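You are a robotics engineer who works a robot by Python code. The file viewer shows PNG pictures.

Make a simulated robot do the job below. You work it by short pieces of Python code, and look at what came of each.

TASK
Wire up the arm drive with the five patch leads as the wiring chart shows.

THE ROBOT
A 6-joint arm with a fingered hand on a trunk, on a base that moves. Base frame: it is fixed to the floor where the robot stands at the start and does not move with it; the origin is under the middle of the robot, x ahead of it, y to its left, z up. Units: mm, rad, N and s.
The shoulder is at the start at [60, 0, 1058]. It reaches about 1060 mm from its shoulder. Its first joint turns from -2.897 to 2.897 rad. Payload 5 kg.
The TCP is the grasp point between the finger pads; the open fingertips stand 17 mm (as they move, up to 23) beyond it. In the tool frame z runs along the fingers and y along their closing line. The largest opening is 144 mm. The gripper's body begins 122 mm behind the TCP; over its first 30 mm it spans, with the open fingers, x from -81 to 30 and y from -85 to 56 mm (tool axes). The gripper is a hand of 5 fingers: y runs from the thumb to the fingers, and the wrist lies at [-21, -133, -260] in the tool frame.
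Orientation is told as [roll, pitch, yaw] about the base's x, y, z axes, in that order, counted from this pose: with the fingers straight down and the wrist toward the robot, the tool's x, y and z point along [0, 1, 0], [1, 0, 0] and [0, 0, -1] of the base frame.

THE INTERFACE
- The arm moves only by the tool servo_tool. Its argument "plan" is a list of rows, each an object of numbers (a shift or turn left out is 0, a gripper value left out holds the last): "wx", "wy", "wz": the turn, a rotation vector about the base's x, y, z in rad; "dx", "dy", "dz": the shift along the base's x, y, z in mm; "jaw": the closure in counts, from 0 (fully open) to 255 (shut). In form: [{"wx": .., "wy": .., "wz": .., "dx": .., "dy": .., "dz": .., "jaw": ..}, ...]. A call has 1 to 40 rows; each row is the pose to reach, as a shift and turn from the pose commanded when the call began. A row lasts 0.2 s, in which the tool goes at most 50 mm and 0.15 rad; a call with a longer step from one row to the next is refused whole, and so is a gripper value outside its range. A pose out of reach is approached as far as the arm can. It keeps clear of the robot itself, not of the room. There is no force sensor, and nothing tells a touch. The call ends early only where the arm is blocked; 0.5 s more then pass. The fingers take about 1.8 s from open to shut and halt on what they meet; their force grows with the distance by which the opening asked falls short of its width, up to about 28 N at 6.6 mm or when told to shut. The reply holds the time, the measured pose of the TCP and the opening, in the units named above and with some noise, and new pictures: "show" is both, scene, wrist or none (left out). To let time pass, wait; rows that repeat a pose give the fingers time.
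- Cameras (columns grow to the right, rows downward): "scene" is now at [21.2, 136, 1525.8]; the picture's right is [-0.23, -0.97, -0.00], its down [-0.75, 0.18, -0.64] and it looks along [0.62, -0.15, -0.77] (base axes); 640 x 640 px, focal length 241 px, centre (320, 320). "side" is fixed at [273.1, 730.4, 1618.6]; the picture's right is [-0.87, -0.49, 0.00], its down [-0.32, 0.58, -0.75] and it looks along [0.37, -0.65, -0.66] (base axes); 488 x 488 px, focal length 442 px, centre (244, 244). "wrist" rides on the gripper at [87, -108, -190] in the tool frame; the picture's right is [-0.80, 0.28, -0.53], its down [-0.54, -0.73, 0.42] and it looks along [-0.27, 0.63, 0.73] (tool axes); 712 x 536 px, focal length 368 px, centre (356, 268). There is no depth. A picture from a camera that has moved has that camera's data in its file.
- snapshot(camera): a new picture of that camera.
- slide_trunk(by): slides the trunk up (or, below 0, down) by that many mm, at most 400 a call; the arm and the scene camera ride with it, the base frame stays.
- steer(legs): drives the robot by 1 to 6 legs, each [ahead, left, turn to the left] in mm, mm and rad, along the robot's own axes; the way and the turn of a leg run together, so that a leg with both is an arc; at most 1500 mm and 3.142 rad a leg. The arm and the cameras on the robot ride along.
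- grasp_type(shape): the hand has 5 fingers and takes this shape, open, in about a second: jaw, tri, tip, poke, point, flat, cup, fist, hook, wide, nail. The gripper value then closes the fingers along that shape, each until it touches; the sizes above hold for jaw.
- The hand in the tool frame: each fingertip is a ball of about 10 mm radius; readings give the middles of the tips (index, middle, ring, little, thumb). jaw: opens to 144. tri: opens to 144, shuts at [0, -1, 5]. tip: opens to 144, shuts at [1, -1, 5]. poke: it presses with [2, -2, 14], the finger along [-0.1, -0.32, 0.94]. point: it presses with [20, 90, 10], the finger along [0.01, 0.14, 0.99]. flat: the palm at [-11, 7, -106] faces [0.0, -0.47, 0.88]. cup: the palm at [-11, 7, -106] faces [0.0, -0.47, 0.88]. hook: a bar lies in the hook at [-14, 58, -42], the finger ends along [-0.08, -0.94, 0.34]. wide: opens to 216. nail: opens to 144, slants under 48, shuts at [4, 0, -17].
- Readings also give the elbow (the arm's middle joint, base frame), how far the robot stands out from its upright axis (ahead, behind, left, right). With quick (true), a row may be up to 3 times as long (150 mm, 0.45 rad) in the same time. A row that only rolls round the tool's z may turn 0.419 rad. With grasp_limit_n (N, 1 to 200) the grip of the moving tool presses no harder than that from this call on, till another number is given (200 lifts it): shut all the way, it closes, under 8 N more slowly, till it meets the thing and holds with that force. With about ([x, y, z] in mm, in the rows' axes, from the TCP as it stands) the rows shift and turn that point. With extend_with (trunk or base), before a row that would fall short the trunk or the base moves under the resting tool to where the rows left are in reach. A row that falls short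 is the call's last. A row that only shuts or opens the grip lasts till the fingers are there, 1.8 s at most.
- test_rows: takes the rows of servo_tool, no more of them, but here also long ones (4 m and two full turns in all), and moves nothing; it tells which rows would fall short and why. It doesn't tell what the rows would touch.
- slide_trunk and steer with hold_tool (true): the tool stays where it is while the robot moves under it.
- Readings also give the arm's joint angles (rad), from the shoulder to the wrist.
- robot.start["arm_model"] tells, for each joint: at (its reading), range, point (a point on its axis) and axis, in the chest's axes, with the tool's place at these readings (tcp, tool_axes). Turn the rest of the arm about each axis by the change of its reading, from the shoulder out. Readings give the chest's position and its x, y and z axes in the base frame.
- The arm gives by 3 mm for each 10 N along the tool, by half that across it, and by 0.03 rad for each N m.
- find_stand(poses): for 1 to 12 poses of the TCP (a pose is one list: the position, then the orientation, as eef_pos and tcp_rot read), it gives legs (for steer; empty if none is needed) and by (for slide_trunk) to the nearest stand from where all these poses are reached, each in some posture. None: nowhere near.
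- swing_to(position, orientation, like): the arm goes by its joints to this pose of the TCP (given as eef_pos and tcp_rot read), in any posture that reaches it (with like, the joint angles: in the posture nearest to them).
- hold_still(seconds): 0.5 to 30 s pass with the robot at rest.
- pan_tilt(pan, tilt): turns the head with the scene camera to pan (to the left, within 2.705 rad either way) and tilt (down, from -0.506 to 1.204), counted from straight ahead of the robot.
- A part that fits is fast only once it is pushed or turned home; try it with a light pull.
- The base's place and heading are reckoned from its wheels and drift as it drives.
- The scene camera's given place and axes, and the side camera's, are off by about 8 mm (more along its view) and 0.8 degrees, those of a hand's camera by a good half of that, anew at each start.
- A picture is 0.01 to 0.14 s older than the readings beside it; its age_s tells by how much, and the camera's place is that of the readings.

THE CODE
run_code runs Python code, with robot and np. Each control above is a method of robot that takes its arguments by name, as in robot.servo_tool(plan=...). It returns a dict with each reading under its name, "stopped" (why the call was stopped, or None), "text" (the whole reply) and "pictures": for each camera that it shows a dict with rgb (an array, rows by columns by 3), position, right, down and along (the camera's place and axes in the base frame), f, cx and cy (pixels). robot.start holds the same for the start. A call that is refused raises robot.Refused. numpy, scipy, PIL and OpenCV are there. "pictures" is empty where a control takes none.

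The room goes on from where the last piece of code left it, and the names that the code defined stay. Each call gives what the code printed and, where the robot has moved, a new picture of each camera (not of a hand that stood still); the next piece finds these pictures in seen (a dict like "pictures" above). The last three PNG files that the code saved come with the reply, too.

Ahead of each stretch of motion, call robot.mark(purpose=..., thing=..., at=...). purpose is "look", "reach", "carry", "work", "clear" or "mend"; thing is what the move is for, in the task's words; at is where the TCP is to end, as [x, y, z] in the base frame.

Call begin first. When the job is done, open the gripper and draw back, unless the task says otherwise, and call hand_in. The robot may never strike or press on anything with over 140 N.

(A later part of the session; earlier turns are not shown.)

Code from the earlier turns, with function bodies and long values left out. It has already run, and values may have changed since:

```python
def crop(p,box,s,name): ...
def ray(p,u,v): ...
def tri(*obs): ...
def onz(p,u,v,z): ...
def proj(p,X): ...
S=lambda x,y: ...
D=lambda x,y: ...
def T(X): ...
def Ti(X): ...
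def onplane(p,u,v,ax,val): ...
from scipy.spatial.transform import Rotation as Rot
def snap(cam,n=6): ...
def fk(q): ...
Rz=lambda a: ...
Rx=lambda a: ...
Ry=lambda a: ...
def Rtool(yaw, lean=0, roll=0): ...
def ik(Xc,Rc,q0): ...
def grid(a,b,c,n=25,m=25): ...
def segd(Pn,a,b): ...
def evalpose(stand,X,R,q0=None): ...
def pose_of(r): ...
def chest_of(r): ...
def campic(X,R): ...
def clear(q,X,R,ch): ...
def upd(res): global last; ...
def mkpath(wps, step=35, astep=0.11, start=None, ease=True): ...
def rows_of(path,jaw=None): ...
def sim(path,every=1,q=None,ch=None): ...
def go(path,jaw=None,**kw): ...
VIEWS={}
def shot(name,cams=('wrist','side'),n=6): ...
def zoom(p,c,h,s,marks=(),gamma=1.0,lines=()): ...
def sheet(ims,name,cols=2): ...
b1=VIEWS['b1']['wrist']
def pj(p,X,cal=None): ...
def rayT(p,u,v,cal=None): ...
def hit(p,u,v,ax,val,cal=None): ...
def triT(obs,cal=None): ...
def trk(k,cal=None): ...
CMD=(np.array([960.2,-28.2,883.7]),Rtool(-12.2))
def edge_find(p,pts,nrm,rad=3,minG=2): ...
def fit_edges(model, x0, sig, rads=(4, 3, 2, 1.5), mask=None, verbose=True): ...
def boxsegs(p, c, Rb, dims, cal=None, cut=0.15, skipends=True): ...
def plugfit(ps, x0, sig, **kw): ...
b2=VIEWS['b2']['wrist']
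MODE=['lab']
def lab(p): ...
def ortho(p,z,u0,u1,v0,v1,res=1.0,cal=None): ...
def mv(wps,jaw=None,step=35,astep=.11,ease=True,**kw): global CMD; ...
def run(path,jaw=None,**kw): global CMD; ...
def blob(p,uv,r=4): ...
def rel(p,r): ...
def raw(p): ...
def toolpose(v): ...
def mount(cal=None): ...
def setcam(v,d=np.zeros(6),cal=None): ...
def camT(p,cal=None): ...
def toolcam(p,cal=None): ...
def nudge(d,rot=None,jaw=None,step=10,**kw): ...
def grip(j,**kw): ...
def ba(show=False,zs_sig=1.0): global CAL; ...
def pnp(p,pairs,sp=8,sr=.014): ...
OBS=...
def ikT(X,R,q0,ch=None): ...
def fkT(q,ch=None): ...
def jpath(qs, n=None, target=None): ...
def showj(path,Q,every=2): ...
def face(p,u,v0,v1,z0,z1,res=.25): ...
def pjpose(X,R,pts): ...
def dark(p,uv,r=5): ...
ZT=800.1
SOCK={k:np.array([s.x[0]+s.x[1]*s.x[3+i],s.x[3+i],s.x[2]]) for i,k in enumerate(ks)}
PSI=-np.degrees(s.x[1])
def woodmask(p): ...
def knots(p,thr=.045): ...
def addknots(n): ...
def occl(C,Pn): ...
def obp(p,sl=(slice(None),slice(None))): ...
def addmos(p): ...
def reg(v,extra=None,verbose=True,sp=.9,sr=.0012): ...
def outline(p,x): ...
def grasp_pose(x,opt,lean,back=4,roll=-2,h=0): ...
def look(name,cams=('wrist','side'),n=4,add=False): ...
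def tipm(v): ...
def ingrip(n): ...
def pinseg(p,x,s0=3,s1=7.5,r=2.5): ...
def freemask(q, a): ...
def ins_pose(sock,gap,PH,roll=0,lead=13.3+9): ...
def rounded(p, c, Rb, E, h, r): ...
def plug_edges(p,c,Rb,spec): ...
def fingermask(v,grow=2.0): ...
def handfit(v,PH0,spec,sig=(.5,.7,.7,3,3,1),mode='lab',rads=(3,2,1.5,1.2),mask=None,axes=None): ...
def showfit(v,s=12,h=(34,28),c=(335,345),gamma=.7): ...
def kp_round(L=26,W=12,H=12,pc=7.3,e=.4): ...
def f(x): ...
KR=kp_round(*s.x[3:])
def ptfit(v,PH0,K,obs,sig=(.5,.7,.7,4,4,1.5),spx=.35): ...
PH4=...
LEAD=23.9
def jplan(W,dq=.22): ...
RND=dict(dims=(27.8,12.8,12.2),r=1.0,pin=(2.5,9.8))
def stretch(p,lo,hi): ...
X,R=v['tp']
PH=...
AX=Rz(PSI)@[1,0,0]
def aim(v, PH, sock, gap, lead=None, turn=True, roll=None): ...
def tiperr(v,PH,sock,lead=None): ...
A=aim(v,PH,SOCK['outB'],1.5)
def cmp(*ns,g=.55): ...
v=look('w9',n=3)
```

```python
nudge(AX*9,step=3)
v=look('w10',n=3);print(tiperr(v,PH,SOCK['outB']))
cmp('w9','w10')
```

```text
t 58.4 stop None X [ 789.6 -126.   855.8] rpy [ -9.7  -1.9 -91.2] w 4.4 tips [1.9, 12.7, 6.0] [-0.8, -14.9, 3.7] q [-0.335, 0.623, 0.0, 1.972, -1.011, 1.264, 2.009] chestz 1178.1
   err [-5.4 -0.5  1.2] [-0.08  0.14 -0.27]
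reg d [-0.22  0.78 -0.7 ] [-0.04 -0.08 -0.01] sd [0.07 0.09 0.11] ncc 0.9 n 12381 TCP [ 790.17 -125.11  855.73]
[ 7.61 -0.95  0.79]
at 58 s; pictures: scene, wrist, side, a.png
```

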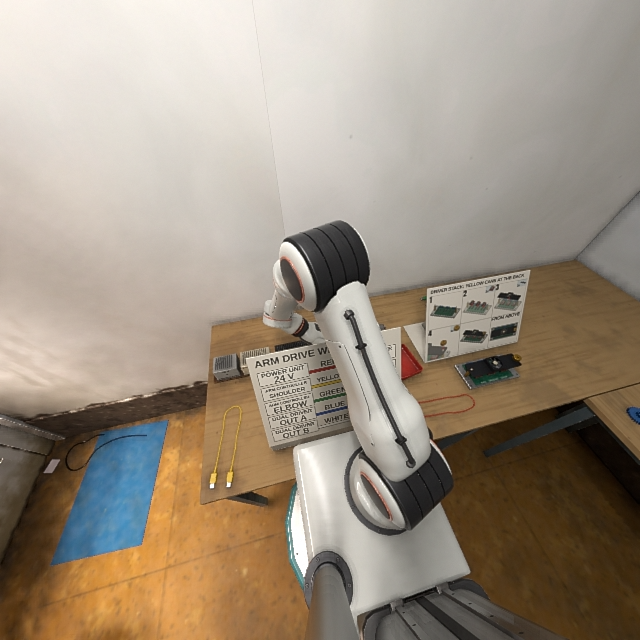

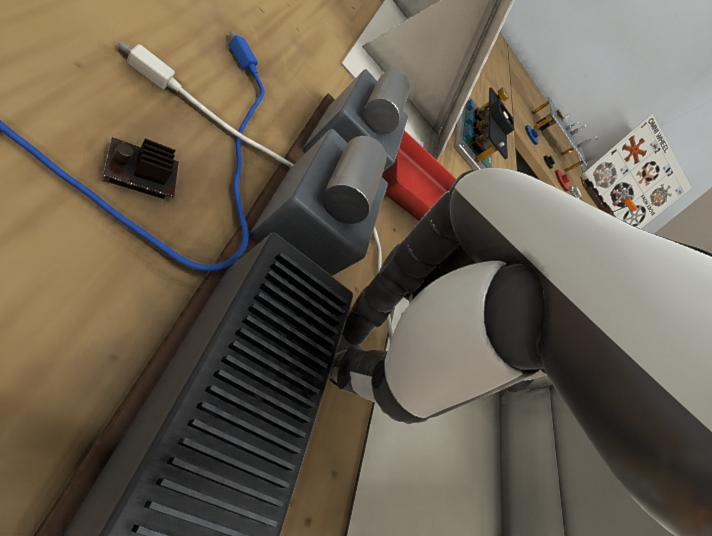

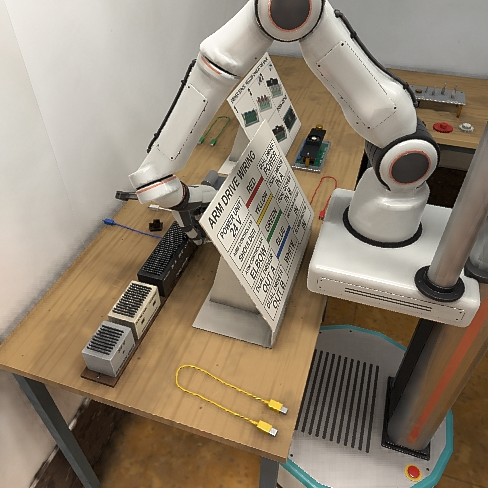

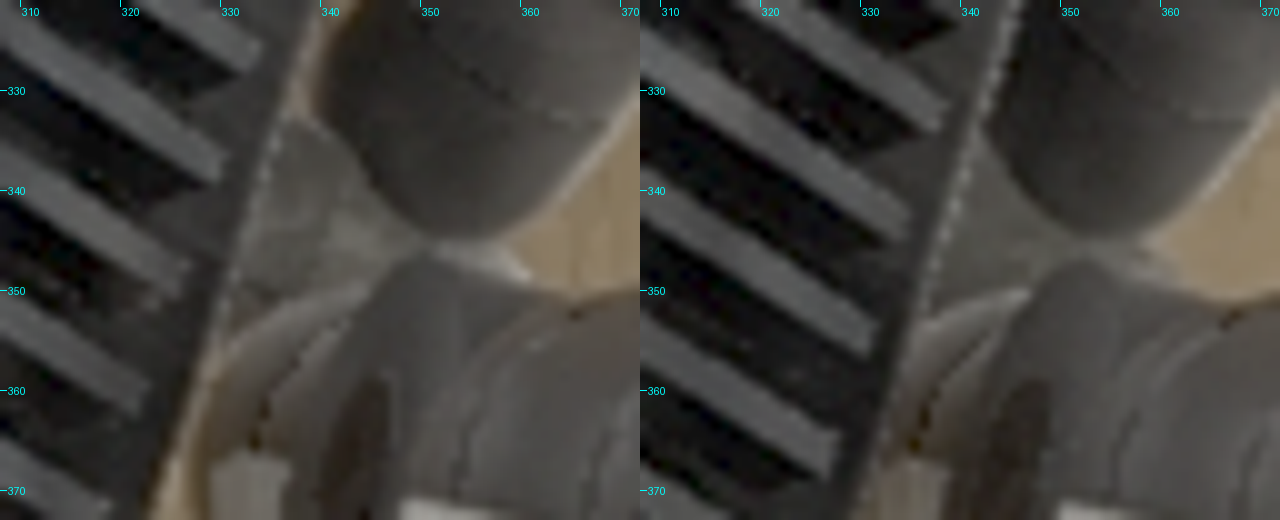

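```python
nudge(-AX*5.2,step=3)
v=look('w11',n=3);print(tiperr(v,PH,SOCK['outB']),CMD[0])
nudge(-AX*1.5,step=3)
v=look('w12',n=3);print(tiperr(v,PH,SOCK['outB']),CMD[0])
cmp('w9','w10','w11','w12')
```

```text
t 59.1 stop None X [ 790.2 -124.1  855.3] rpy [ -9.3  -1.8 -91.1] w 4.5 tips [1.9, 12.7, 6.0] [0.7, -14.5, 3.4] q [-0.339, 0.62, 0.0, 1.981, -1.011, 1.255, 2.021] chestz 1177.7
   err [0.5 1.4 0.7] [-0.03 -0.26 -0.2 ]
reg d [-1.13  0.8  -0.13] [-0.04 -0.05 -0.01] sd [0.07 0.09 0.11] ncc 0.9 n 12457 TCP [ 789.16 -124.61  854.84]
[ 6.66 -0.4   0.05] [ 789.8  -125.5   854.64]
t 59.7 stop None X [ 789.9 -123.9  855.1] rpy [ -9.2  -1.8 -91. ] w 4.5 tips [1.9, 12.7, 6.0] [0.7, -14.5, 3.4] q [-0.339, 0.618, 0.0, 1.984, -1.011, 1.253, 2.025] chestz 1177.7
   err [1.6 1.6 0.5] [ 0.02 -0.37 -0.08]
reg d [-0.65  0.5  -0.11] [-0.01 -0.01  0.04] sd [0.07 0.12 0.15] ncc 0.9 n 12261 TCP [ 788.95 -124.48  854.93]
[ 6.46 -0.25  0.15] [ 788.3  -125.51  854.64]
at 60 s; pictures: scene, wrist, side, a.png
```

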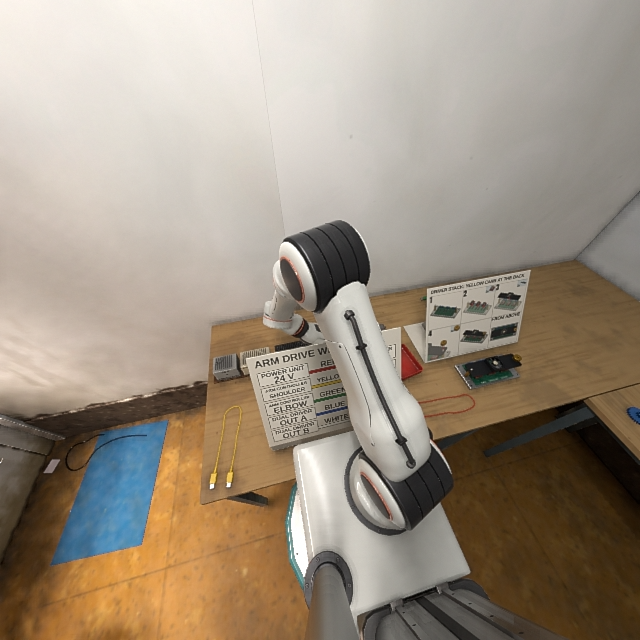

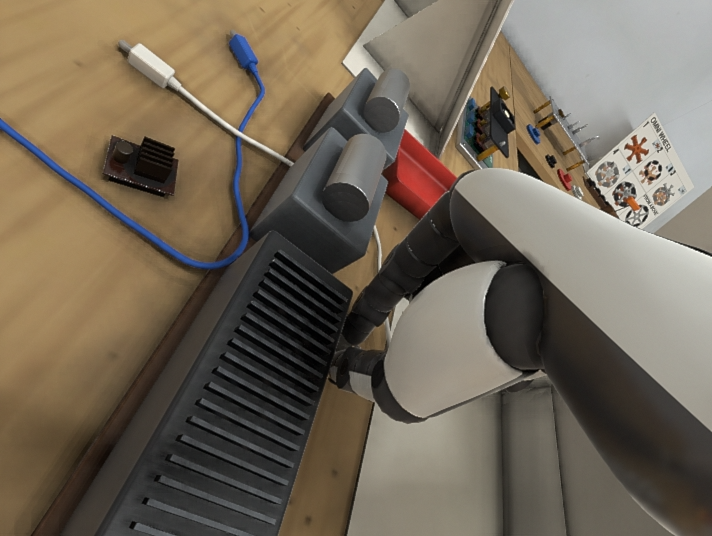

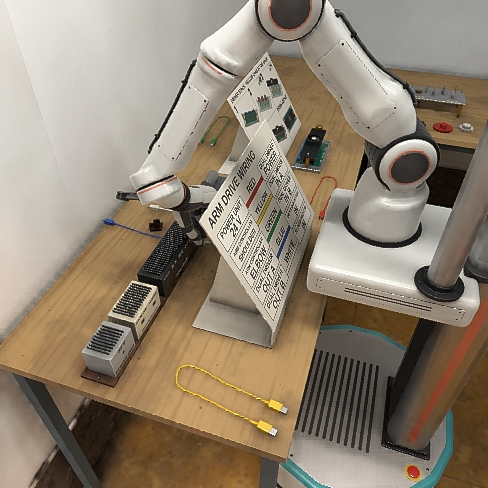

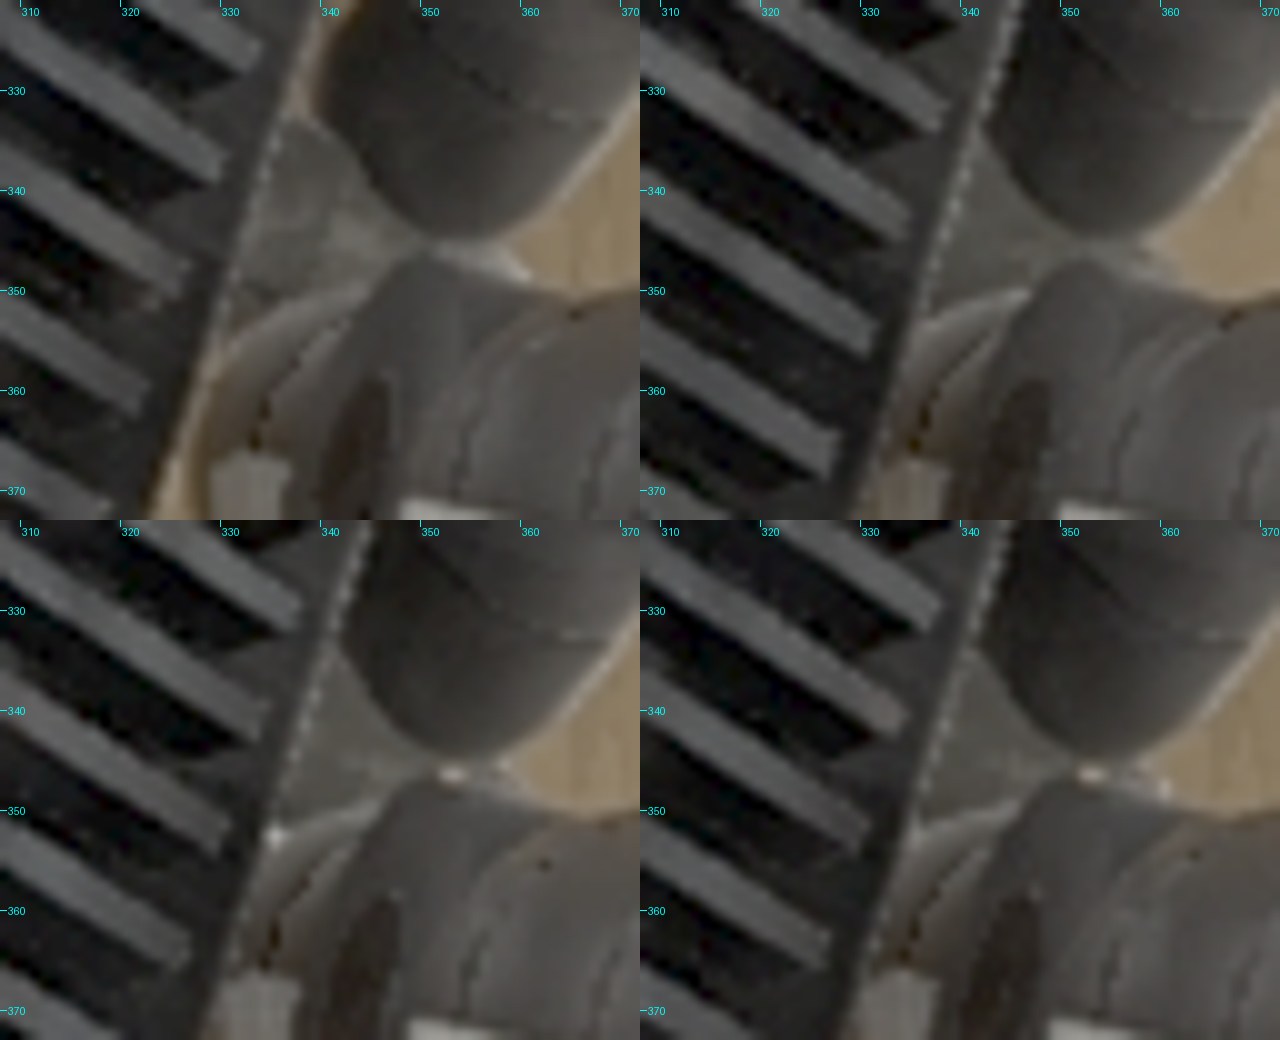

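```python
nudge(-AX*1.3,step=3)
v=look('w13',n=3);print(tiperr(v,PH,SOCK['outB']),CMD[0])
cmp('w12','w13')
```

```text
t 60.2 stop None X [ 788.6 -125.9  855.5] rpy [ -9.2  -1.7 -91. ] w 4.5 tips [1.3, 11.1, 6.0] [1.0, -15.9, 4.1] q [-0.34, 0.613, 0.0, 1.99, -1.011, 1.25, 2.028] chestz 1177.7
   err [ 1.6 -0.4  0.9] [ 0.08 -0.38 -0.08]
reg d [-0.52  1.26 -0.53] [-0.01 -0.05  0.04] sd [0.07 0.09 0.11] ncc 0.9 n 12521 TCP [ 788.34 -124.34  855.11]
[ 5.88 -0.04  0.41] [ 787.   -125.53  854.64]
at 60 s; pictures: scene, wrist, side, a.png
```

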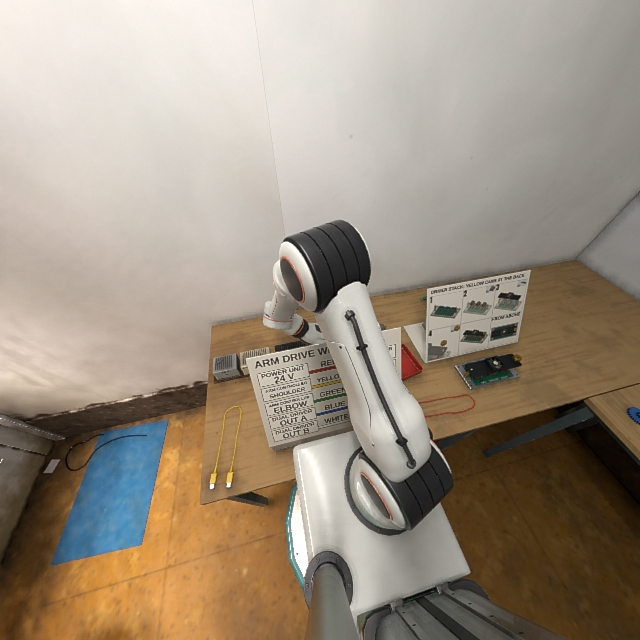

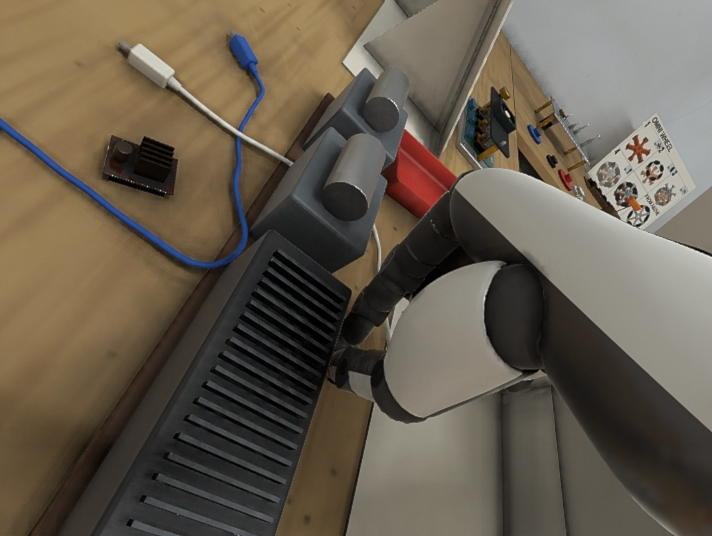

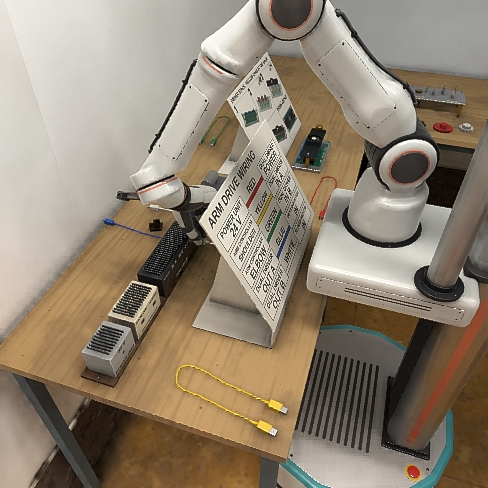

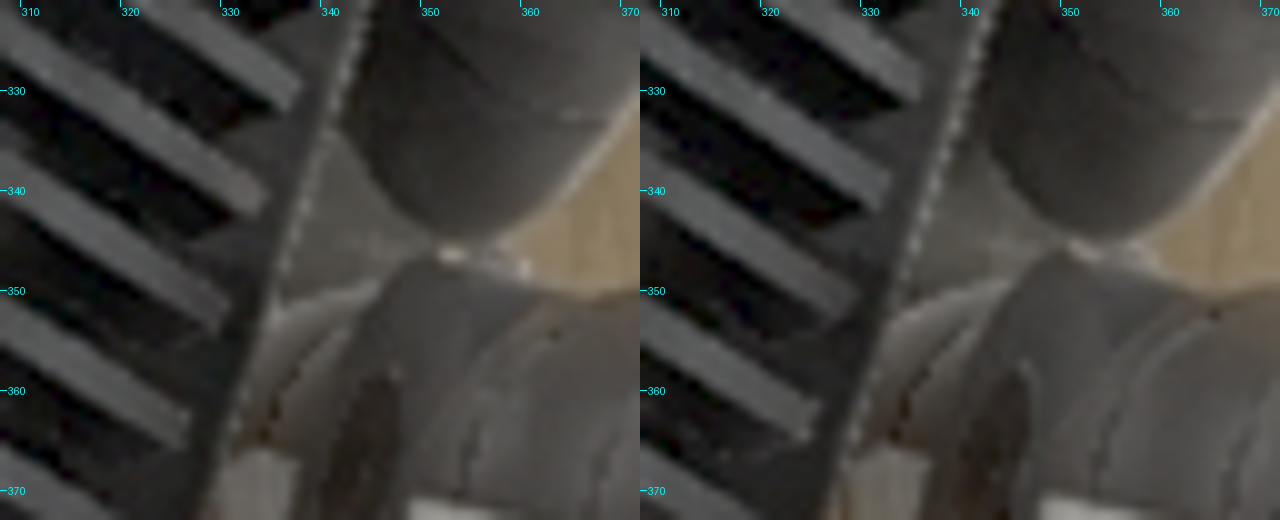

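```python
nudge(-AX*1.3,step=3)
v=look('w14',n=3);print(tiperr(v,PH,SOCK['outB']),CMD[0])
cmp('w13','w14')
```

```text
t 60.7 stop None X [ 787.7 -124.9  854. ] rpy [ -9.2  -1.7 -90.9] w 4.5 tips [3.1, 11.2, 5.9] [1.0, -15.9, 4.1] q [-0.342, 0.613, 0.0, 1.993, -1.011, 1.246, 2.03] chestz 1177.7
   err [ 2.   0.6 -0.6] [ 0.08 -0.37 -0.03]
reg d [0.19 0.21 0.04] [-0.03 -0.04 -0.01] sd [0.07 0.09 0.11] ncc 0.9 n 12311 TCP [ 787.85 -124.17  854.56]
[ 5.38  0.12 -0.17] [ 785.7  -125.54  854.64]
at 61 s; pictures: scene, wrist, side, a.png
```

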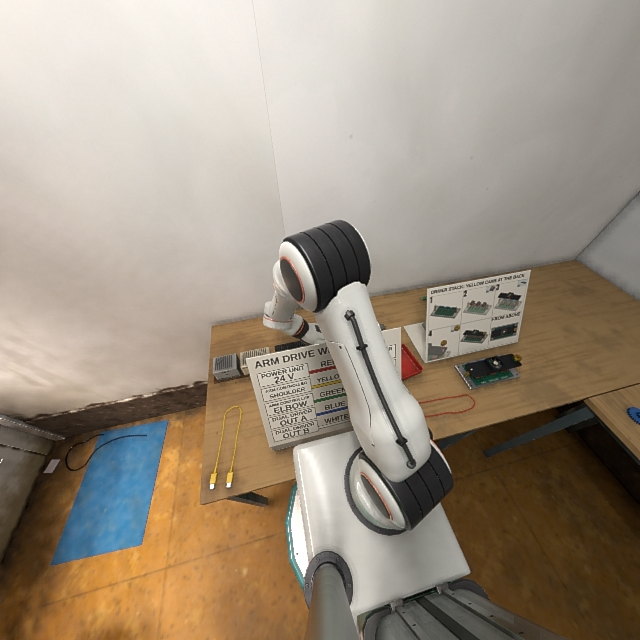

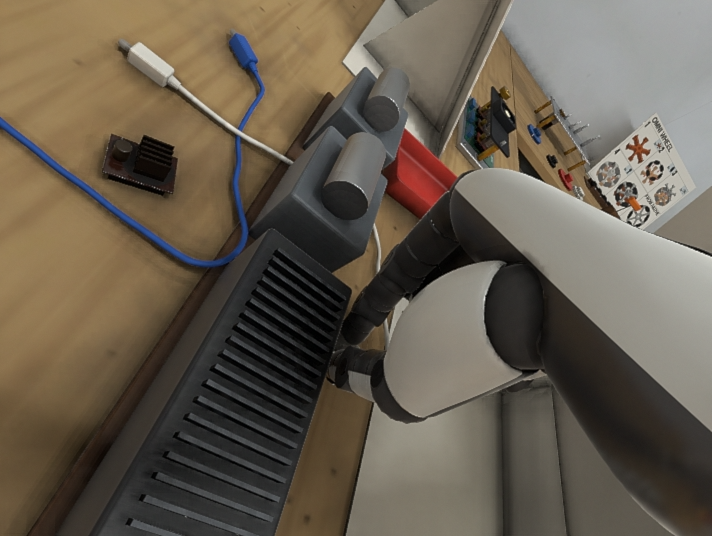

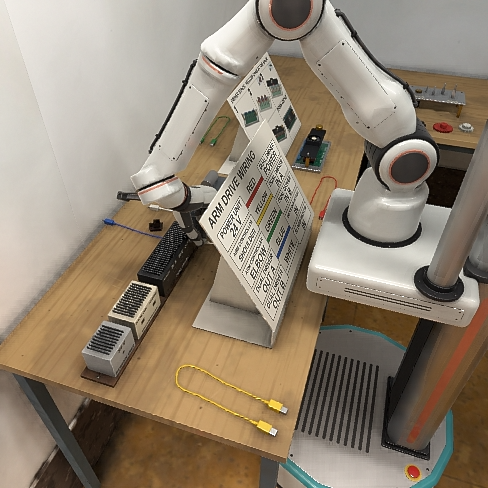

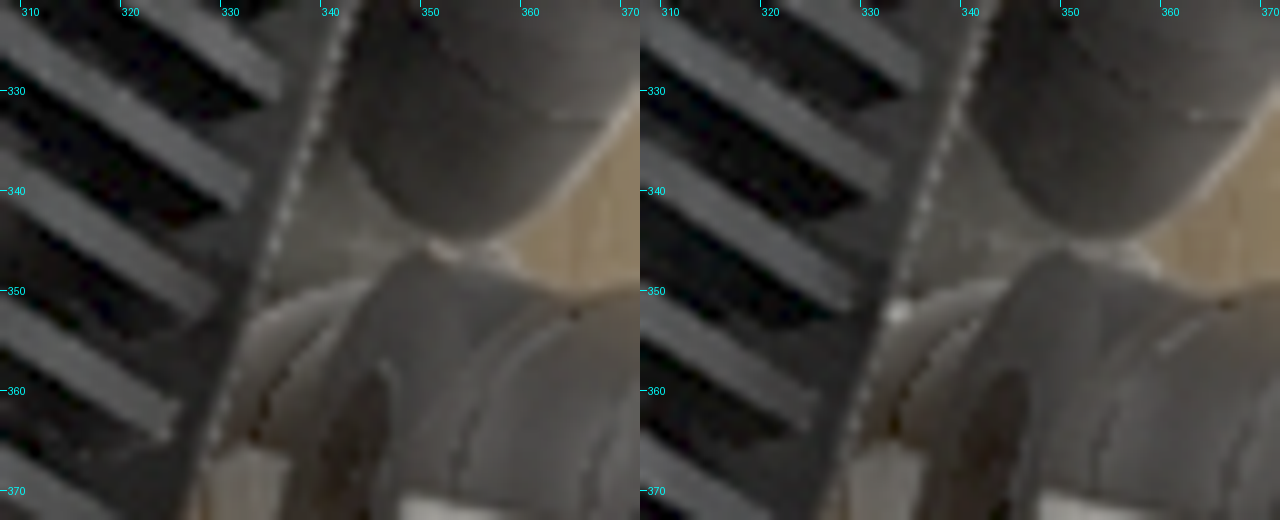

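```python
robot.mark(purpose='clear',thing='white plug in OUT B',at=list(Ti([770,-125,905])))
nudge(AX*1.5,jaw=255,step=3);grip(205)
mv([(CMD[0]+[-4,0,18],CMD[1]),(CMD[0]+[-28,0,48],Rtool(-90,-5,-2))],step=15)
v=look('w15',n=4);p=v['wrist']
x=np.r_[SOCK['outB']-AX*14,PSI,0,0,28,12.6,12]
zoom(p,pj(p,x[:3]),(40,36),12,gamma=.55,lines=outline(p,x)).save('a.png')
def seam(p,a,b): 
    o,d1=rayT(p,*a);_,d2=rayT(p,*b);n=np.cross(d1,d2);n/=np.linalg.norm(n);return n,n@o
L=[seam(b1,(337.5,0),(209.5,251)),seam(b2,(590,0),(385,208)),seam(VIEWS['L1']['wrist'],(327,447),(400,459))]
print(np.linalg.lstsq(np.array([l[0][:2] for l in L]),np.array([l[1]-l[0][2]*900 for l in L]),rcond=None)[0],[l[0] for l in L])
```

```text
t 61.0 stop None X [ 787.6 -125.3  854.4] rpy [ -9.2  -1.7 -91. ] w 4.4 tips [3.1, 11.2, 5.9] [1.9, -15.9, 3.7] q [-0.34, 0.613, 0.0, 1.991, -1.011, 1.25, 2.028] chestz 1177.7
   err [ 0.4  0.2 -0.2] [ 0.08 -0.38 -0.08]
t 62.5 stop None X [ 787.3 -125.   854.2] rpy [ -9.2  -1.7 -90.9] w 30.3 tips [-0.5, 25.7, 5.7] [0.9, -25.5, 3.8] q [-0.34, 0.614, 0.0, 1.991, -1.011, 1.25, 2.026] chestz 1177.7
   err [ 0.1  0.5 -0.4] [ 0.08 -0.32 -0.03]
t 64.0 stop None X [ 758.8 -123.8  903.9] rpy [ -4.7  -2.  -89.8] w 30.3 tips [-0.5, 25.7, 5.7] [0.9, -25.5, 3.8] q [-0.386, 0.412, 0.0, 2.161, -1.037, 1.239, 2.094] chestz 1177.8
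   err [-0.4  1.8  1.3] [-0.01 -0.3   0.05]
reg d [-1.11  0.62 -0.37] [ 0.01 -0.02  0.  ] sd [0.09 0.1  0.13] ncc 0.83 n 17482 TCP [ 758.13 -123.26  903.91]
[1110.44  -51.72] [array([-0.,  1., -0.]), array([ 0.47,  0.88, -0.03]), array([ 0.24, -0.97,  0.01])]
at 64 s; pictures: scene, wrist, side, a.png
```

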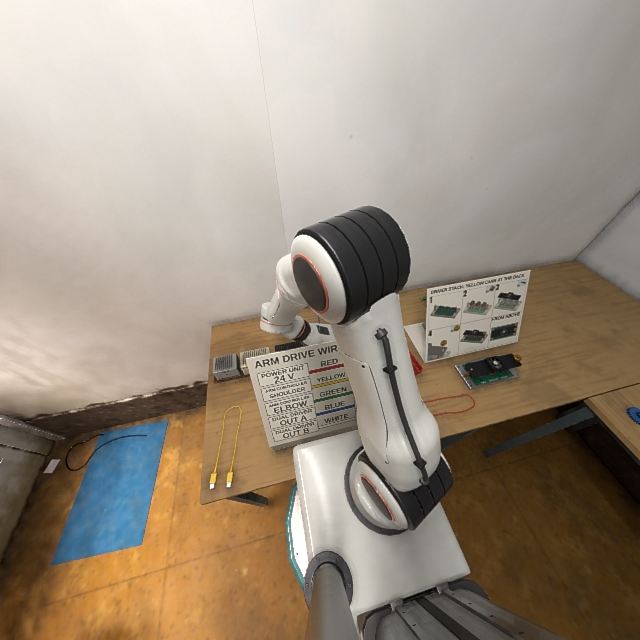

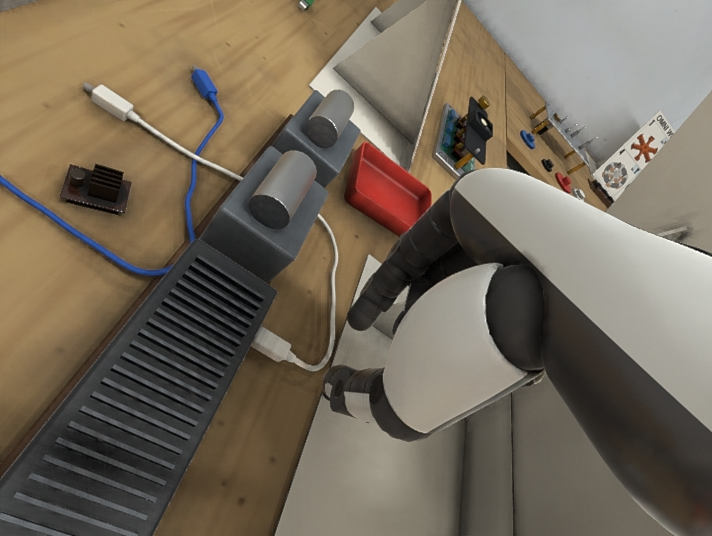

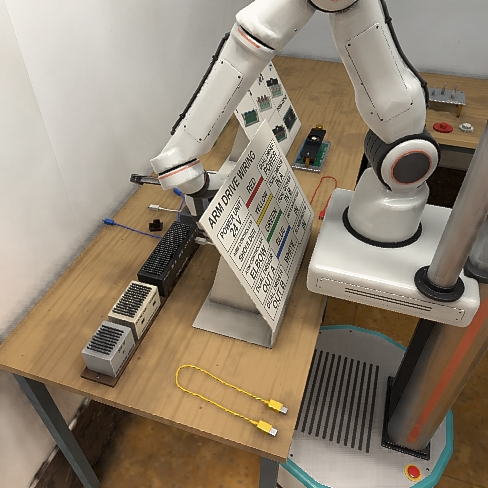

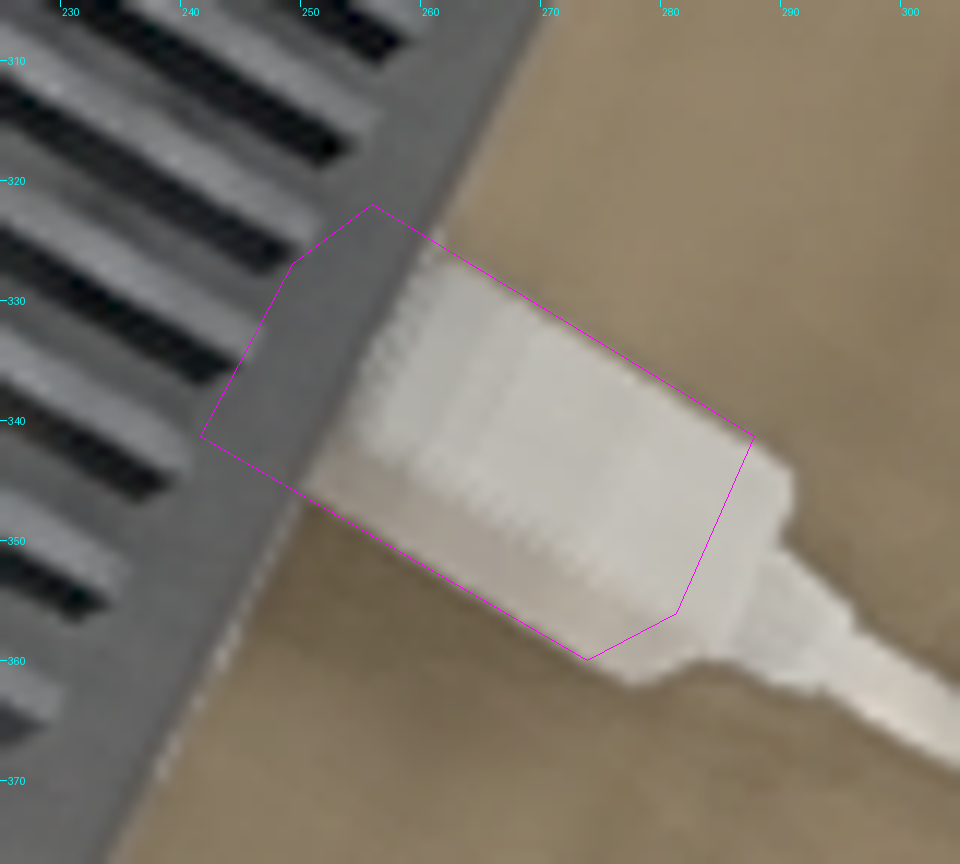

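```python
MODE[0]='chroma'
def seatfit(v,sock,spec=None,show=True,back=17.5):
    p=v['wrist'];spec=spec or RND;Rb=Rz(PSI);c0=sock-AX*back;MODE[0]='chroma'
    ED=[E for E in plug_edges(p,c0,Rb,spec) if E[:,0].max()<0 and np.abs(E.mean(0)[1:]).max()>4.5]
    model=lambda x:[(p,*pj(p,c0+Rb@x+E@Rb.T)) for E in ED]
    x=fit_edges(model,np.zeros(3),[3,1,.2],rads=(3,2,1.5));print('body centre behind the face',back-x[0])
    return zoom(p,pj(p,c0),(36,30),10,gamma=.55,lines=[(A,B) for _,A,B in model(x)])
im0=seatfit(v,SOCK['outB'])
Rg=Rtool(-90+PSI,-5,-2);Xg=SOCK['outB']-AX*22-Rg@[0.8,-1.2,5.2]
robot.mark(purpose='work',thing='press the white plug home in OUT B',at=list(Ti(Xg+AX*3)))
OFS=v['tp'][0]-CMD[0];print(OFS)
Xg=Xg-[.7,1.3,.3]
mv([(Xg+[-3,0,25],Rg),(Xg,Rg)],step=15,jaw=210)
grip(255)
v=look('w16',n=3);u0=v['tp'][0].copy()
nudge(AX*6.5,step=3)
v=look('w17',n=3);print(v['tp'][0]-u0)
cmp('w16','w17')
```

```text
fit [-1.03  0.25  0.02] n 21 med px 0.21
body centre behind the face 18.534982180528978
[-1.07  2.27  1.26]
t 65.6 stop None X [ 789.4 -125.2  845.5] rpy [ -4.9  -2.1 -89.3] w 25.9 tips [1.1, 21.2, 5.3] [-0.2, -23.3, 4.1] q [-0.361, 0.599, 0.0, 2.056, -1.061, 1.155, 2.168] chestz 1177.8
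   err [ 1.4  0.7 -1.5] [-0.13 -0.13  0.01]
t 67.1 stop None X [ 789.4 -125.4  845.8] rpy [ -4.9  -2.  -89.5] w 7.2 tips [0.8, 13.7, 5.0] [-0.9, -13.9, 3.6] q [-0.361, 0.599, 0.0, 2.056, -1.059, 1.157, 2.166] chestz 1177.8
   err [ 1.4  0.5 -1.2] [-0.01 -0.13 -0.22]
reg d [-0.33  0.48  0.45] [-0.06 -0.09  0.09] sd [0.06 0.09 0.13] ncc 0.89 n 14226 TCP [ 788.21 -123.99  846.66]
t 68.0 stop None X [ 789.7 -125.6  847.3] rpy [ -5.2  -2.1 -89.6] w 6.9 tips [0.8, 13.7, 5.0] [-1.7, -13.9, 3.2] q [-0.356, 0.607, 0.0, 2.042, -1.058, 1.166, 2.152] chestz 1177.9
   err [-4.8  0.3  0.3] [-0.07  0.21 -0.29]
reg d [-0.69  0.95 -0.52] [-0.   -0.13  0.08] sd [0.07 0.09 0.13] ncc 0.89 n 14273 TCP [ 789.69 -125.14  846.4 ]
[ 1.48 -1.15 -0.26]
at 68 s; pictures: scene, wrist, side, a.png
```

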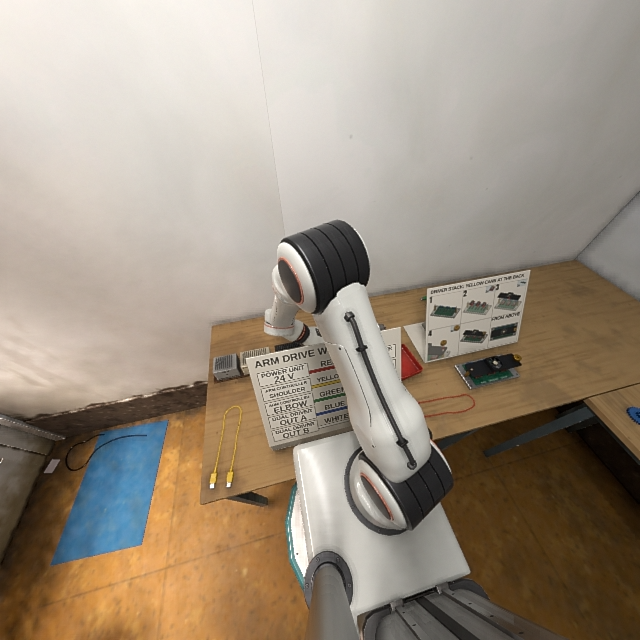

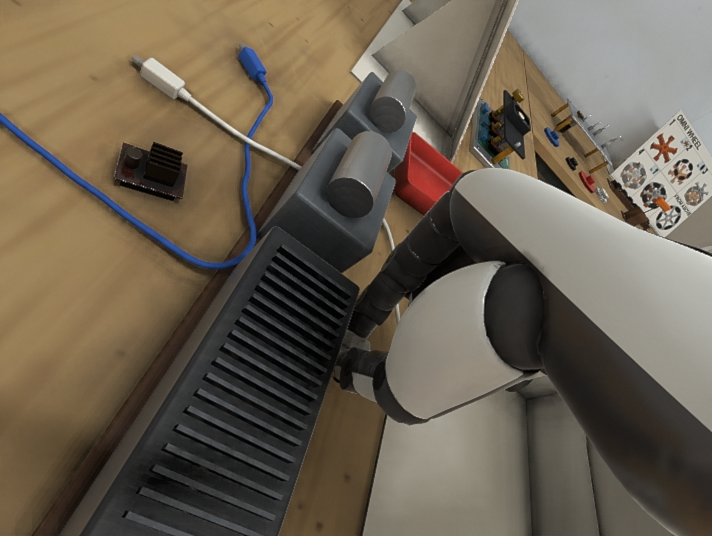

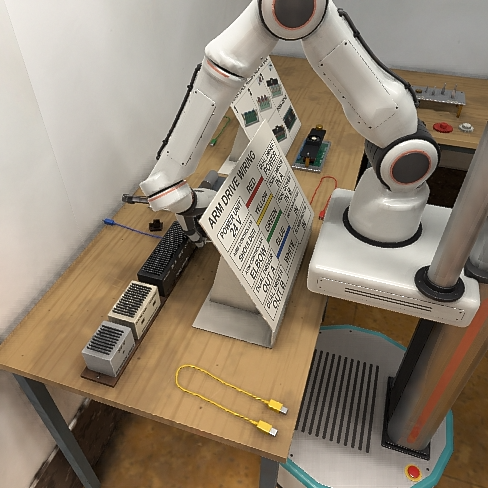

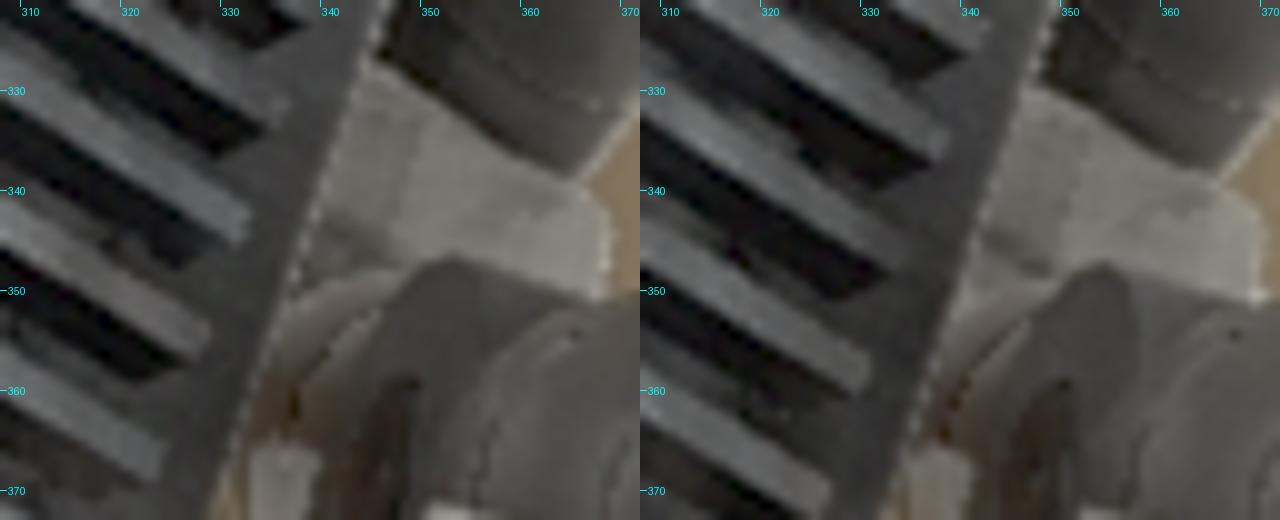

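```python
robot.mark(purpose='clear',thing='white plug in OUT B',at=list(Ti([800,-140,925])))
nudge(-AX*6.5,step=4);grip(208)
mv([(CMD[0]+[-1,0,25],CMD[1]),(np.array([815,-160,940.]),Rtool(-86,-3,-2))],step=25)
v=look('w18',n=4,add=True);p=v['wrist']
sd=v['side'];L=[seam(b1,(337.5,0),(209.5,251)),seam(sd,(16.7,40),(73.3,210))]
print(np.linalg.lstsq(np.array([l[0][:2] for l in L]),np.array([l[1]-l[0][2]*950 for l in L]),rcond=None)[0],[l[0] for l in L])
pw=VIEWS['w1']['wrist'];zoom(pw,(290,130),(40,36),10,gamma=.7).save('b.png')
MODE[0]='lab'
PL=[28,12.6,12]
xw1,m=plugfit([p,VIEWS['w15']['wrist']],[1001.7,-253.6,ZT+6,10,0,0]+PL,[5,5,.1,8,.01,.01,.1,.1,.1])
sheet([zoom(p,pj(p,xw1[:3]),(45,35),8,gamma=.7,lines=outline(p,xw1)),seatfit(v,SOCK['outB'])],'a.png')
```

```text
t 68.6 stop None X [ 788.3 -124.4  847.1] rpy [ -4.9  -1.9 -89.4] w 6.9 tips [0.8, 13.7, 5.0] [-1.2, -13.5, 3.1] q [-0.36, 0.599, 0.0, 2.054, -1.061, 1.157, 2.166] chestz 1177.5
   err [0.3 1.6 0.1] [ 0.05 -0.13 -0.1 ]
t 70.1 stop None X [ 789.9 -125.1  846.7] rpy [ -4.8  -2.  -89.4] w 27.0 tips [0.0, 23.3, 5.2] [0.1, -23.5, 3.2] q [-0.36, 0.599, 0.0, 2.054, -1.061, 1.157, 2.166] chestz 1177.5
   err [ 1.9  0.8 -0.3] [-0.01 -0.19 -0.1 ]
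t 71.6 stop None X [ 816.3 -159.2  939.8] rpy [ -2.9  -1.8 -86.1] w 26.7 tips [0.9, 23.0, 6.2] [0.1, -23.5, 3.2] q [-0.278, 0.377, 0.0, 2.08, -1.108, 1.236, 1.948] chestz 1177.5
   err [ 1.3  0.8 -0.2] [ 0.23 -0.12 -0.16]
reg d [-0.34  0.62 -0.38] [-0.06 -0.05  0.05] sd [0.12 0.13 0.12] ncc 0.87 n 19914 TCP [ 815.66 -158.83  940.45]
[1113.97  -50.77] [array([-0.,  1., -0.]), array([ 0.71,  0.7 , -0.01])]
fit [ 999.85 -253.23  807.84    5.03   -0.      0.     26.99   11.32   11.98] n 92 med px 0.09
fit [-1.32 -1.94  0.02] n 22 med px 0.2
body centre behind the face 18.817480125232226
at 72 s; pictures: scene, wrist, side, b.png, a.png
```

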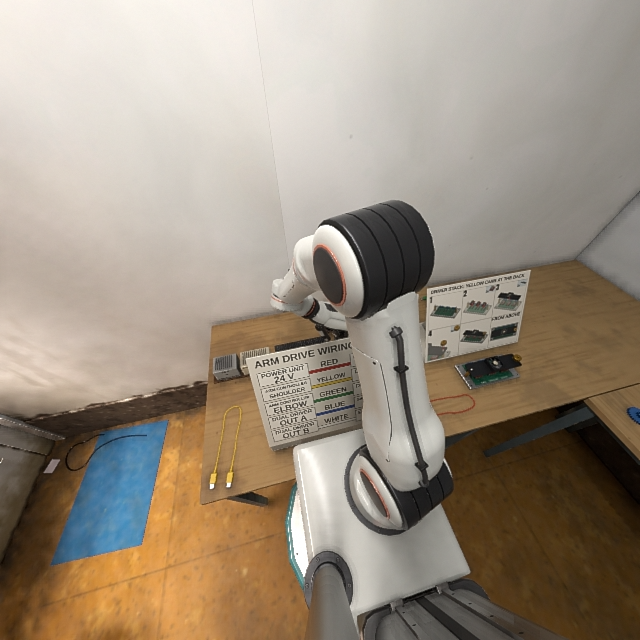

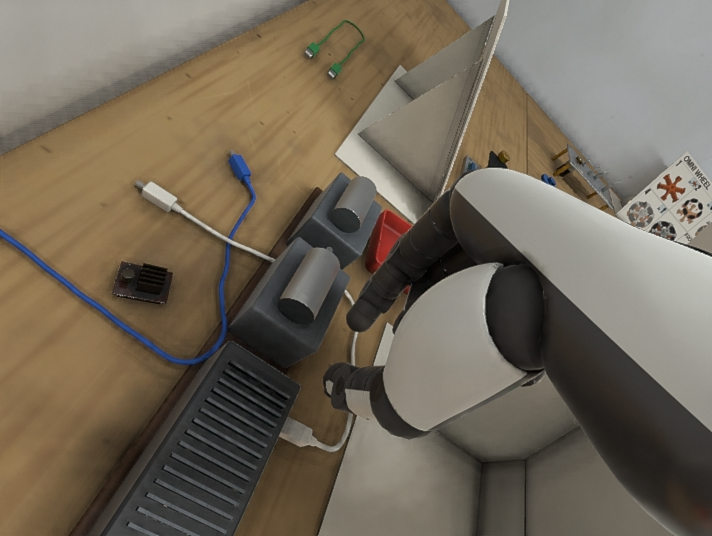

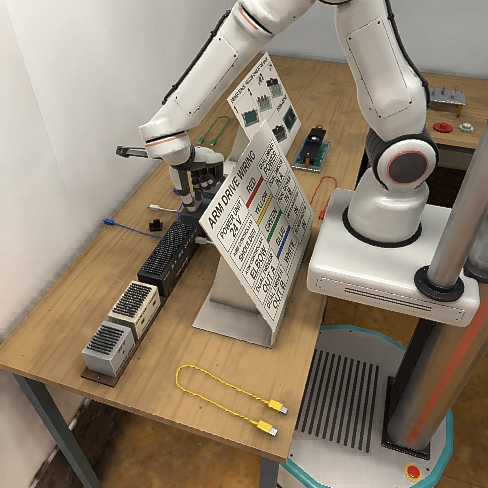

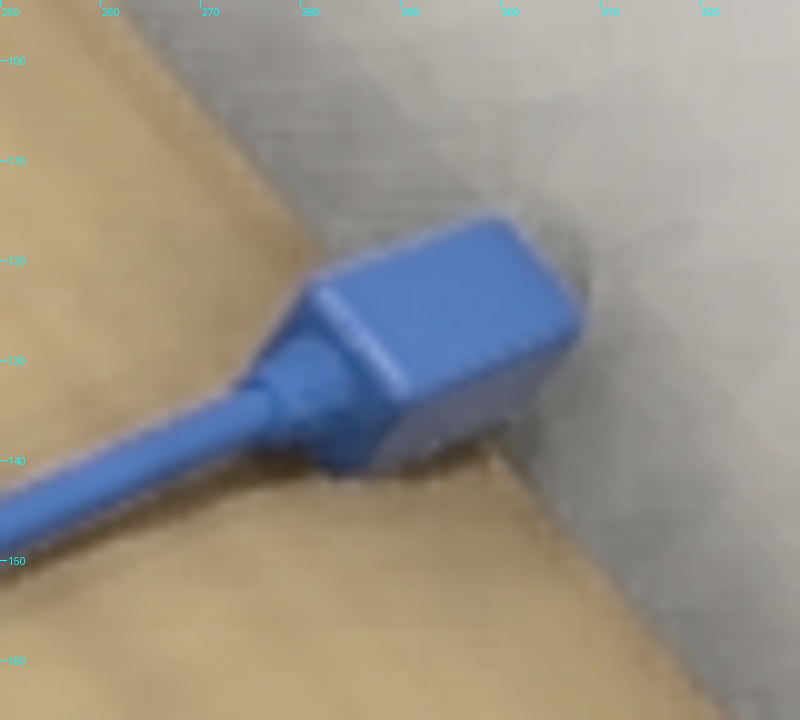

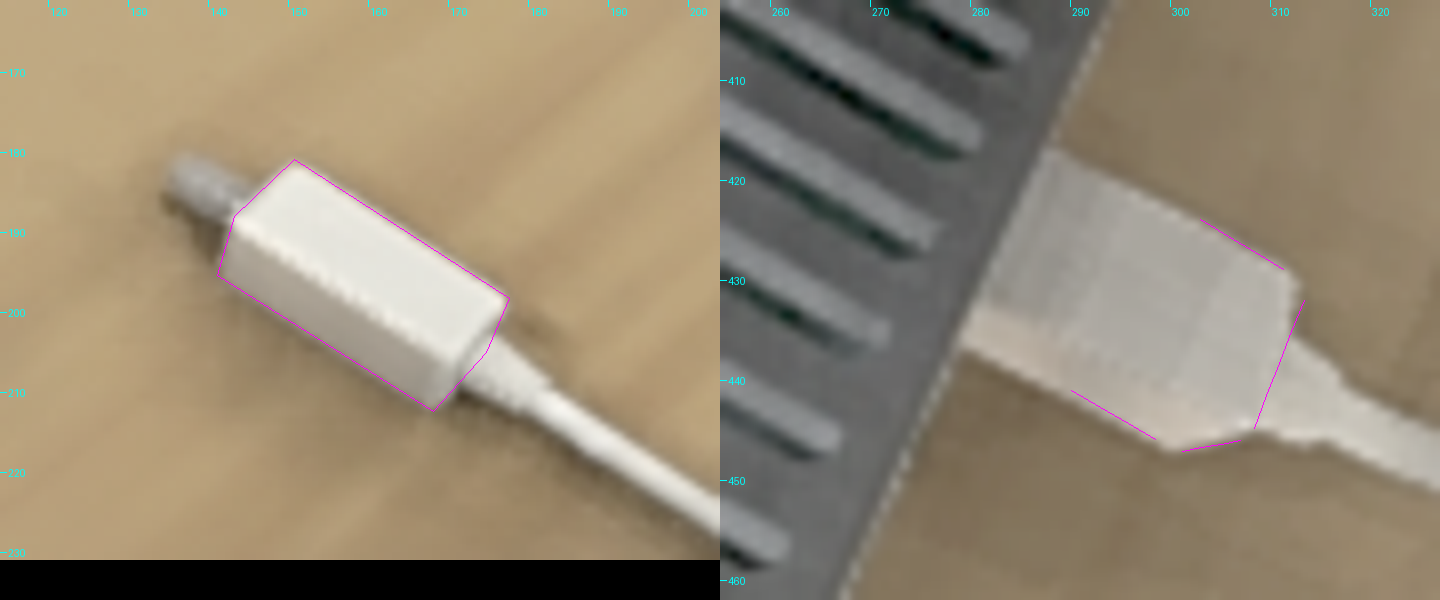

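```python
OBS['wall']=grid((1113,400,790),(1113,-1100,790),(1113,400,1500),200,100)
def grasp_pose(x,opt,lean,back=4,roll=2,h=0,dyaw=0):
    hd=x[3];dv=Rz(hd)@[1,0,0];R=Rtool((hd-90 if opt=='A' else hd+90)+dyaw,lean,roll)
    G=np.array([x[0],x[1],0])-back*dv-R@[0.6,-1,11.5];G[2]=ZT+h+13.3+(R@[0,-22,4.2])[2]*-1
    return G,R
GW=grasp_pose(xw1,'A',-3,dyaw=8);print(GW[0])
robot.mark(purpose='reach',thing='white lead, second plug',at=list(Ti(GW[0])))
path=mkpath([((930,-215,935),Rtool(-78,-3,0)),(GW[0]+[-8,4,50],GW[1]),(GW[0]+[0,0,6],GW[1])],step=30,start=CMD);sim(path,2)
sd=VIEWS['w18']['side'];X,R=VIEWS['w18']['tp'];cp,cr=mount()
zoom(sd,(135,150),(30,22),14,marks=pj(sd,[X+R@cp,X+R@(cp+[25,0,0]),X+R@[-21,-133,-260]])).save('a.png')
```

```text
[ 996.18 -254.94  816.82]
0 [ 833. -168.  940.] [-0.25  0.41  2.04 -1.12  1.22  1.91] 0 {}
2 [ 874. -187.  939.] [-0.19  0.47  1.94 -1.13  1.19  1.83] 0 {}
4 [ 923. -211.  936.] [-0.12  0.54  1.82 -1.13  1.13  1.72] 0 {'wall': (224, 210, 116)}
6 [ 969. -239.  905.] [-0.05  0.68  1.66 -1.11  1.08  1.66] 0 {'wall': (180, 165, 73)}
8 [ 990. -252.  859.] [-0.02  0.81  1.57 -1.11  1.02  1.67] 0 {'wall': (158, 142, 51)}
10 [ 996. -255.  823.] [-0.01  0.89  1.52 -1.13  0.99  1.71] 0 {'wall': (152, 137, 45)}
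at 72 s; pictures: a.png
```

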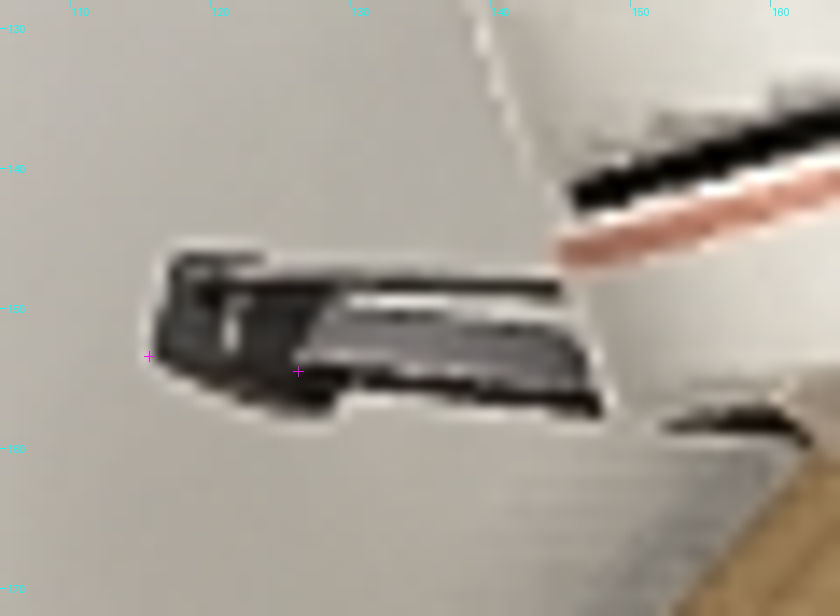

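```python
run(path,jaw=210)
v=look('x1',add=True);p=v['wrist'];X,R=v['tp']
MODE[0]='lab'
x,m=plugfit([p,VIEWS['w18']['wrist']],np.r_[xw1[:6],27.3,11.8,11.8],[3,3,1,5,3,1,.1,.1,.1],mask=lambda q,a:(a[:,0]<335)|(a[:,1]<356)|(q is not p))
print('plug in tool',R.T@(x[:3]-X),X)
zoom(p,(340,345),(50,45),10,marks=tipm(v),gamma=.7,lines=outline(p,x)).save('a.png')
```

```text
t 74.8 stop None X [ 996.  -253.5  822.7] rpy [ -2.8   2.1 -77.1] w 26.7 tips [0.9, 23.0, 6.2] [0.1, -23.5, 3.2] q [-0.014, 0.887, 0.0, 1.531, -1.126, 0.984, 1.721] chestz 1178.2
   err [-0.2  1.4 -0.1] [ 0.11 -0.17  0.01]
reg d [-0.3  -0.59  0.07] [-0.05 -0.04  0.07] sd [0.05 0.11 0.19] ncc 0.92 n 16355 TCP [ 996.07 -254.15  823.02]
fit [1000.48 -253.99  806.68    7.53    4.58    4.54   27.31   11.82   11.83] n 87 med px 0.16
plug in tool [ 5.14  1.42 16.06] [ 996.07 -254.15  823.02]
at 75 s; pictures: scene, wrist, side, a.png
```

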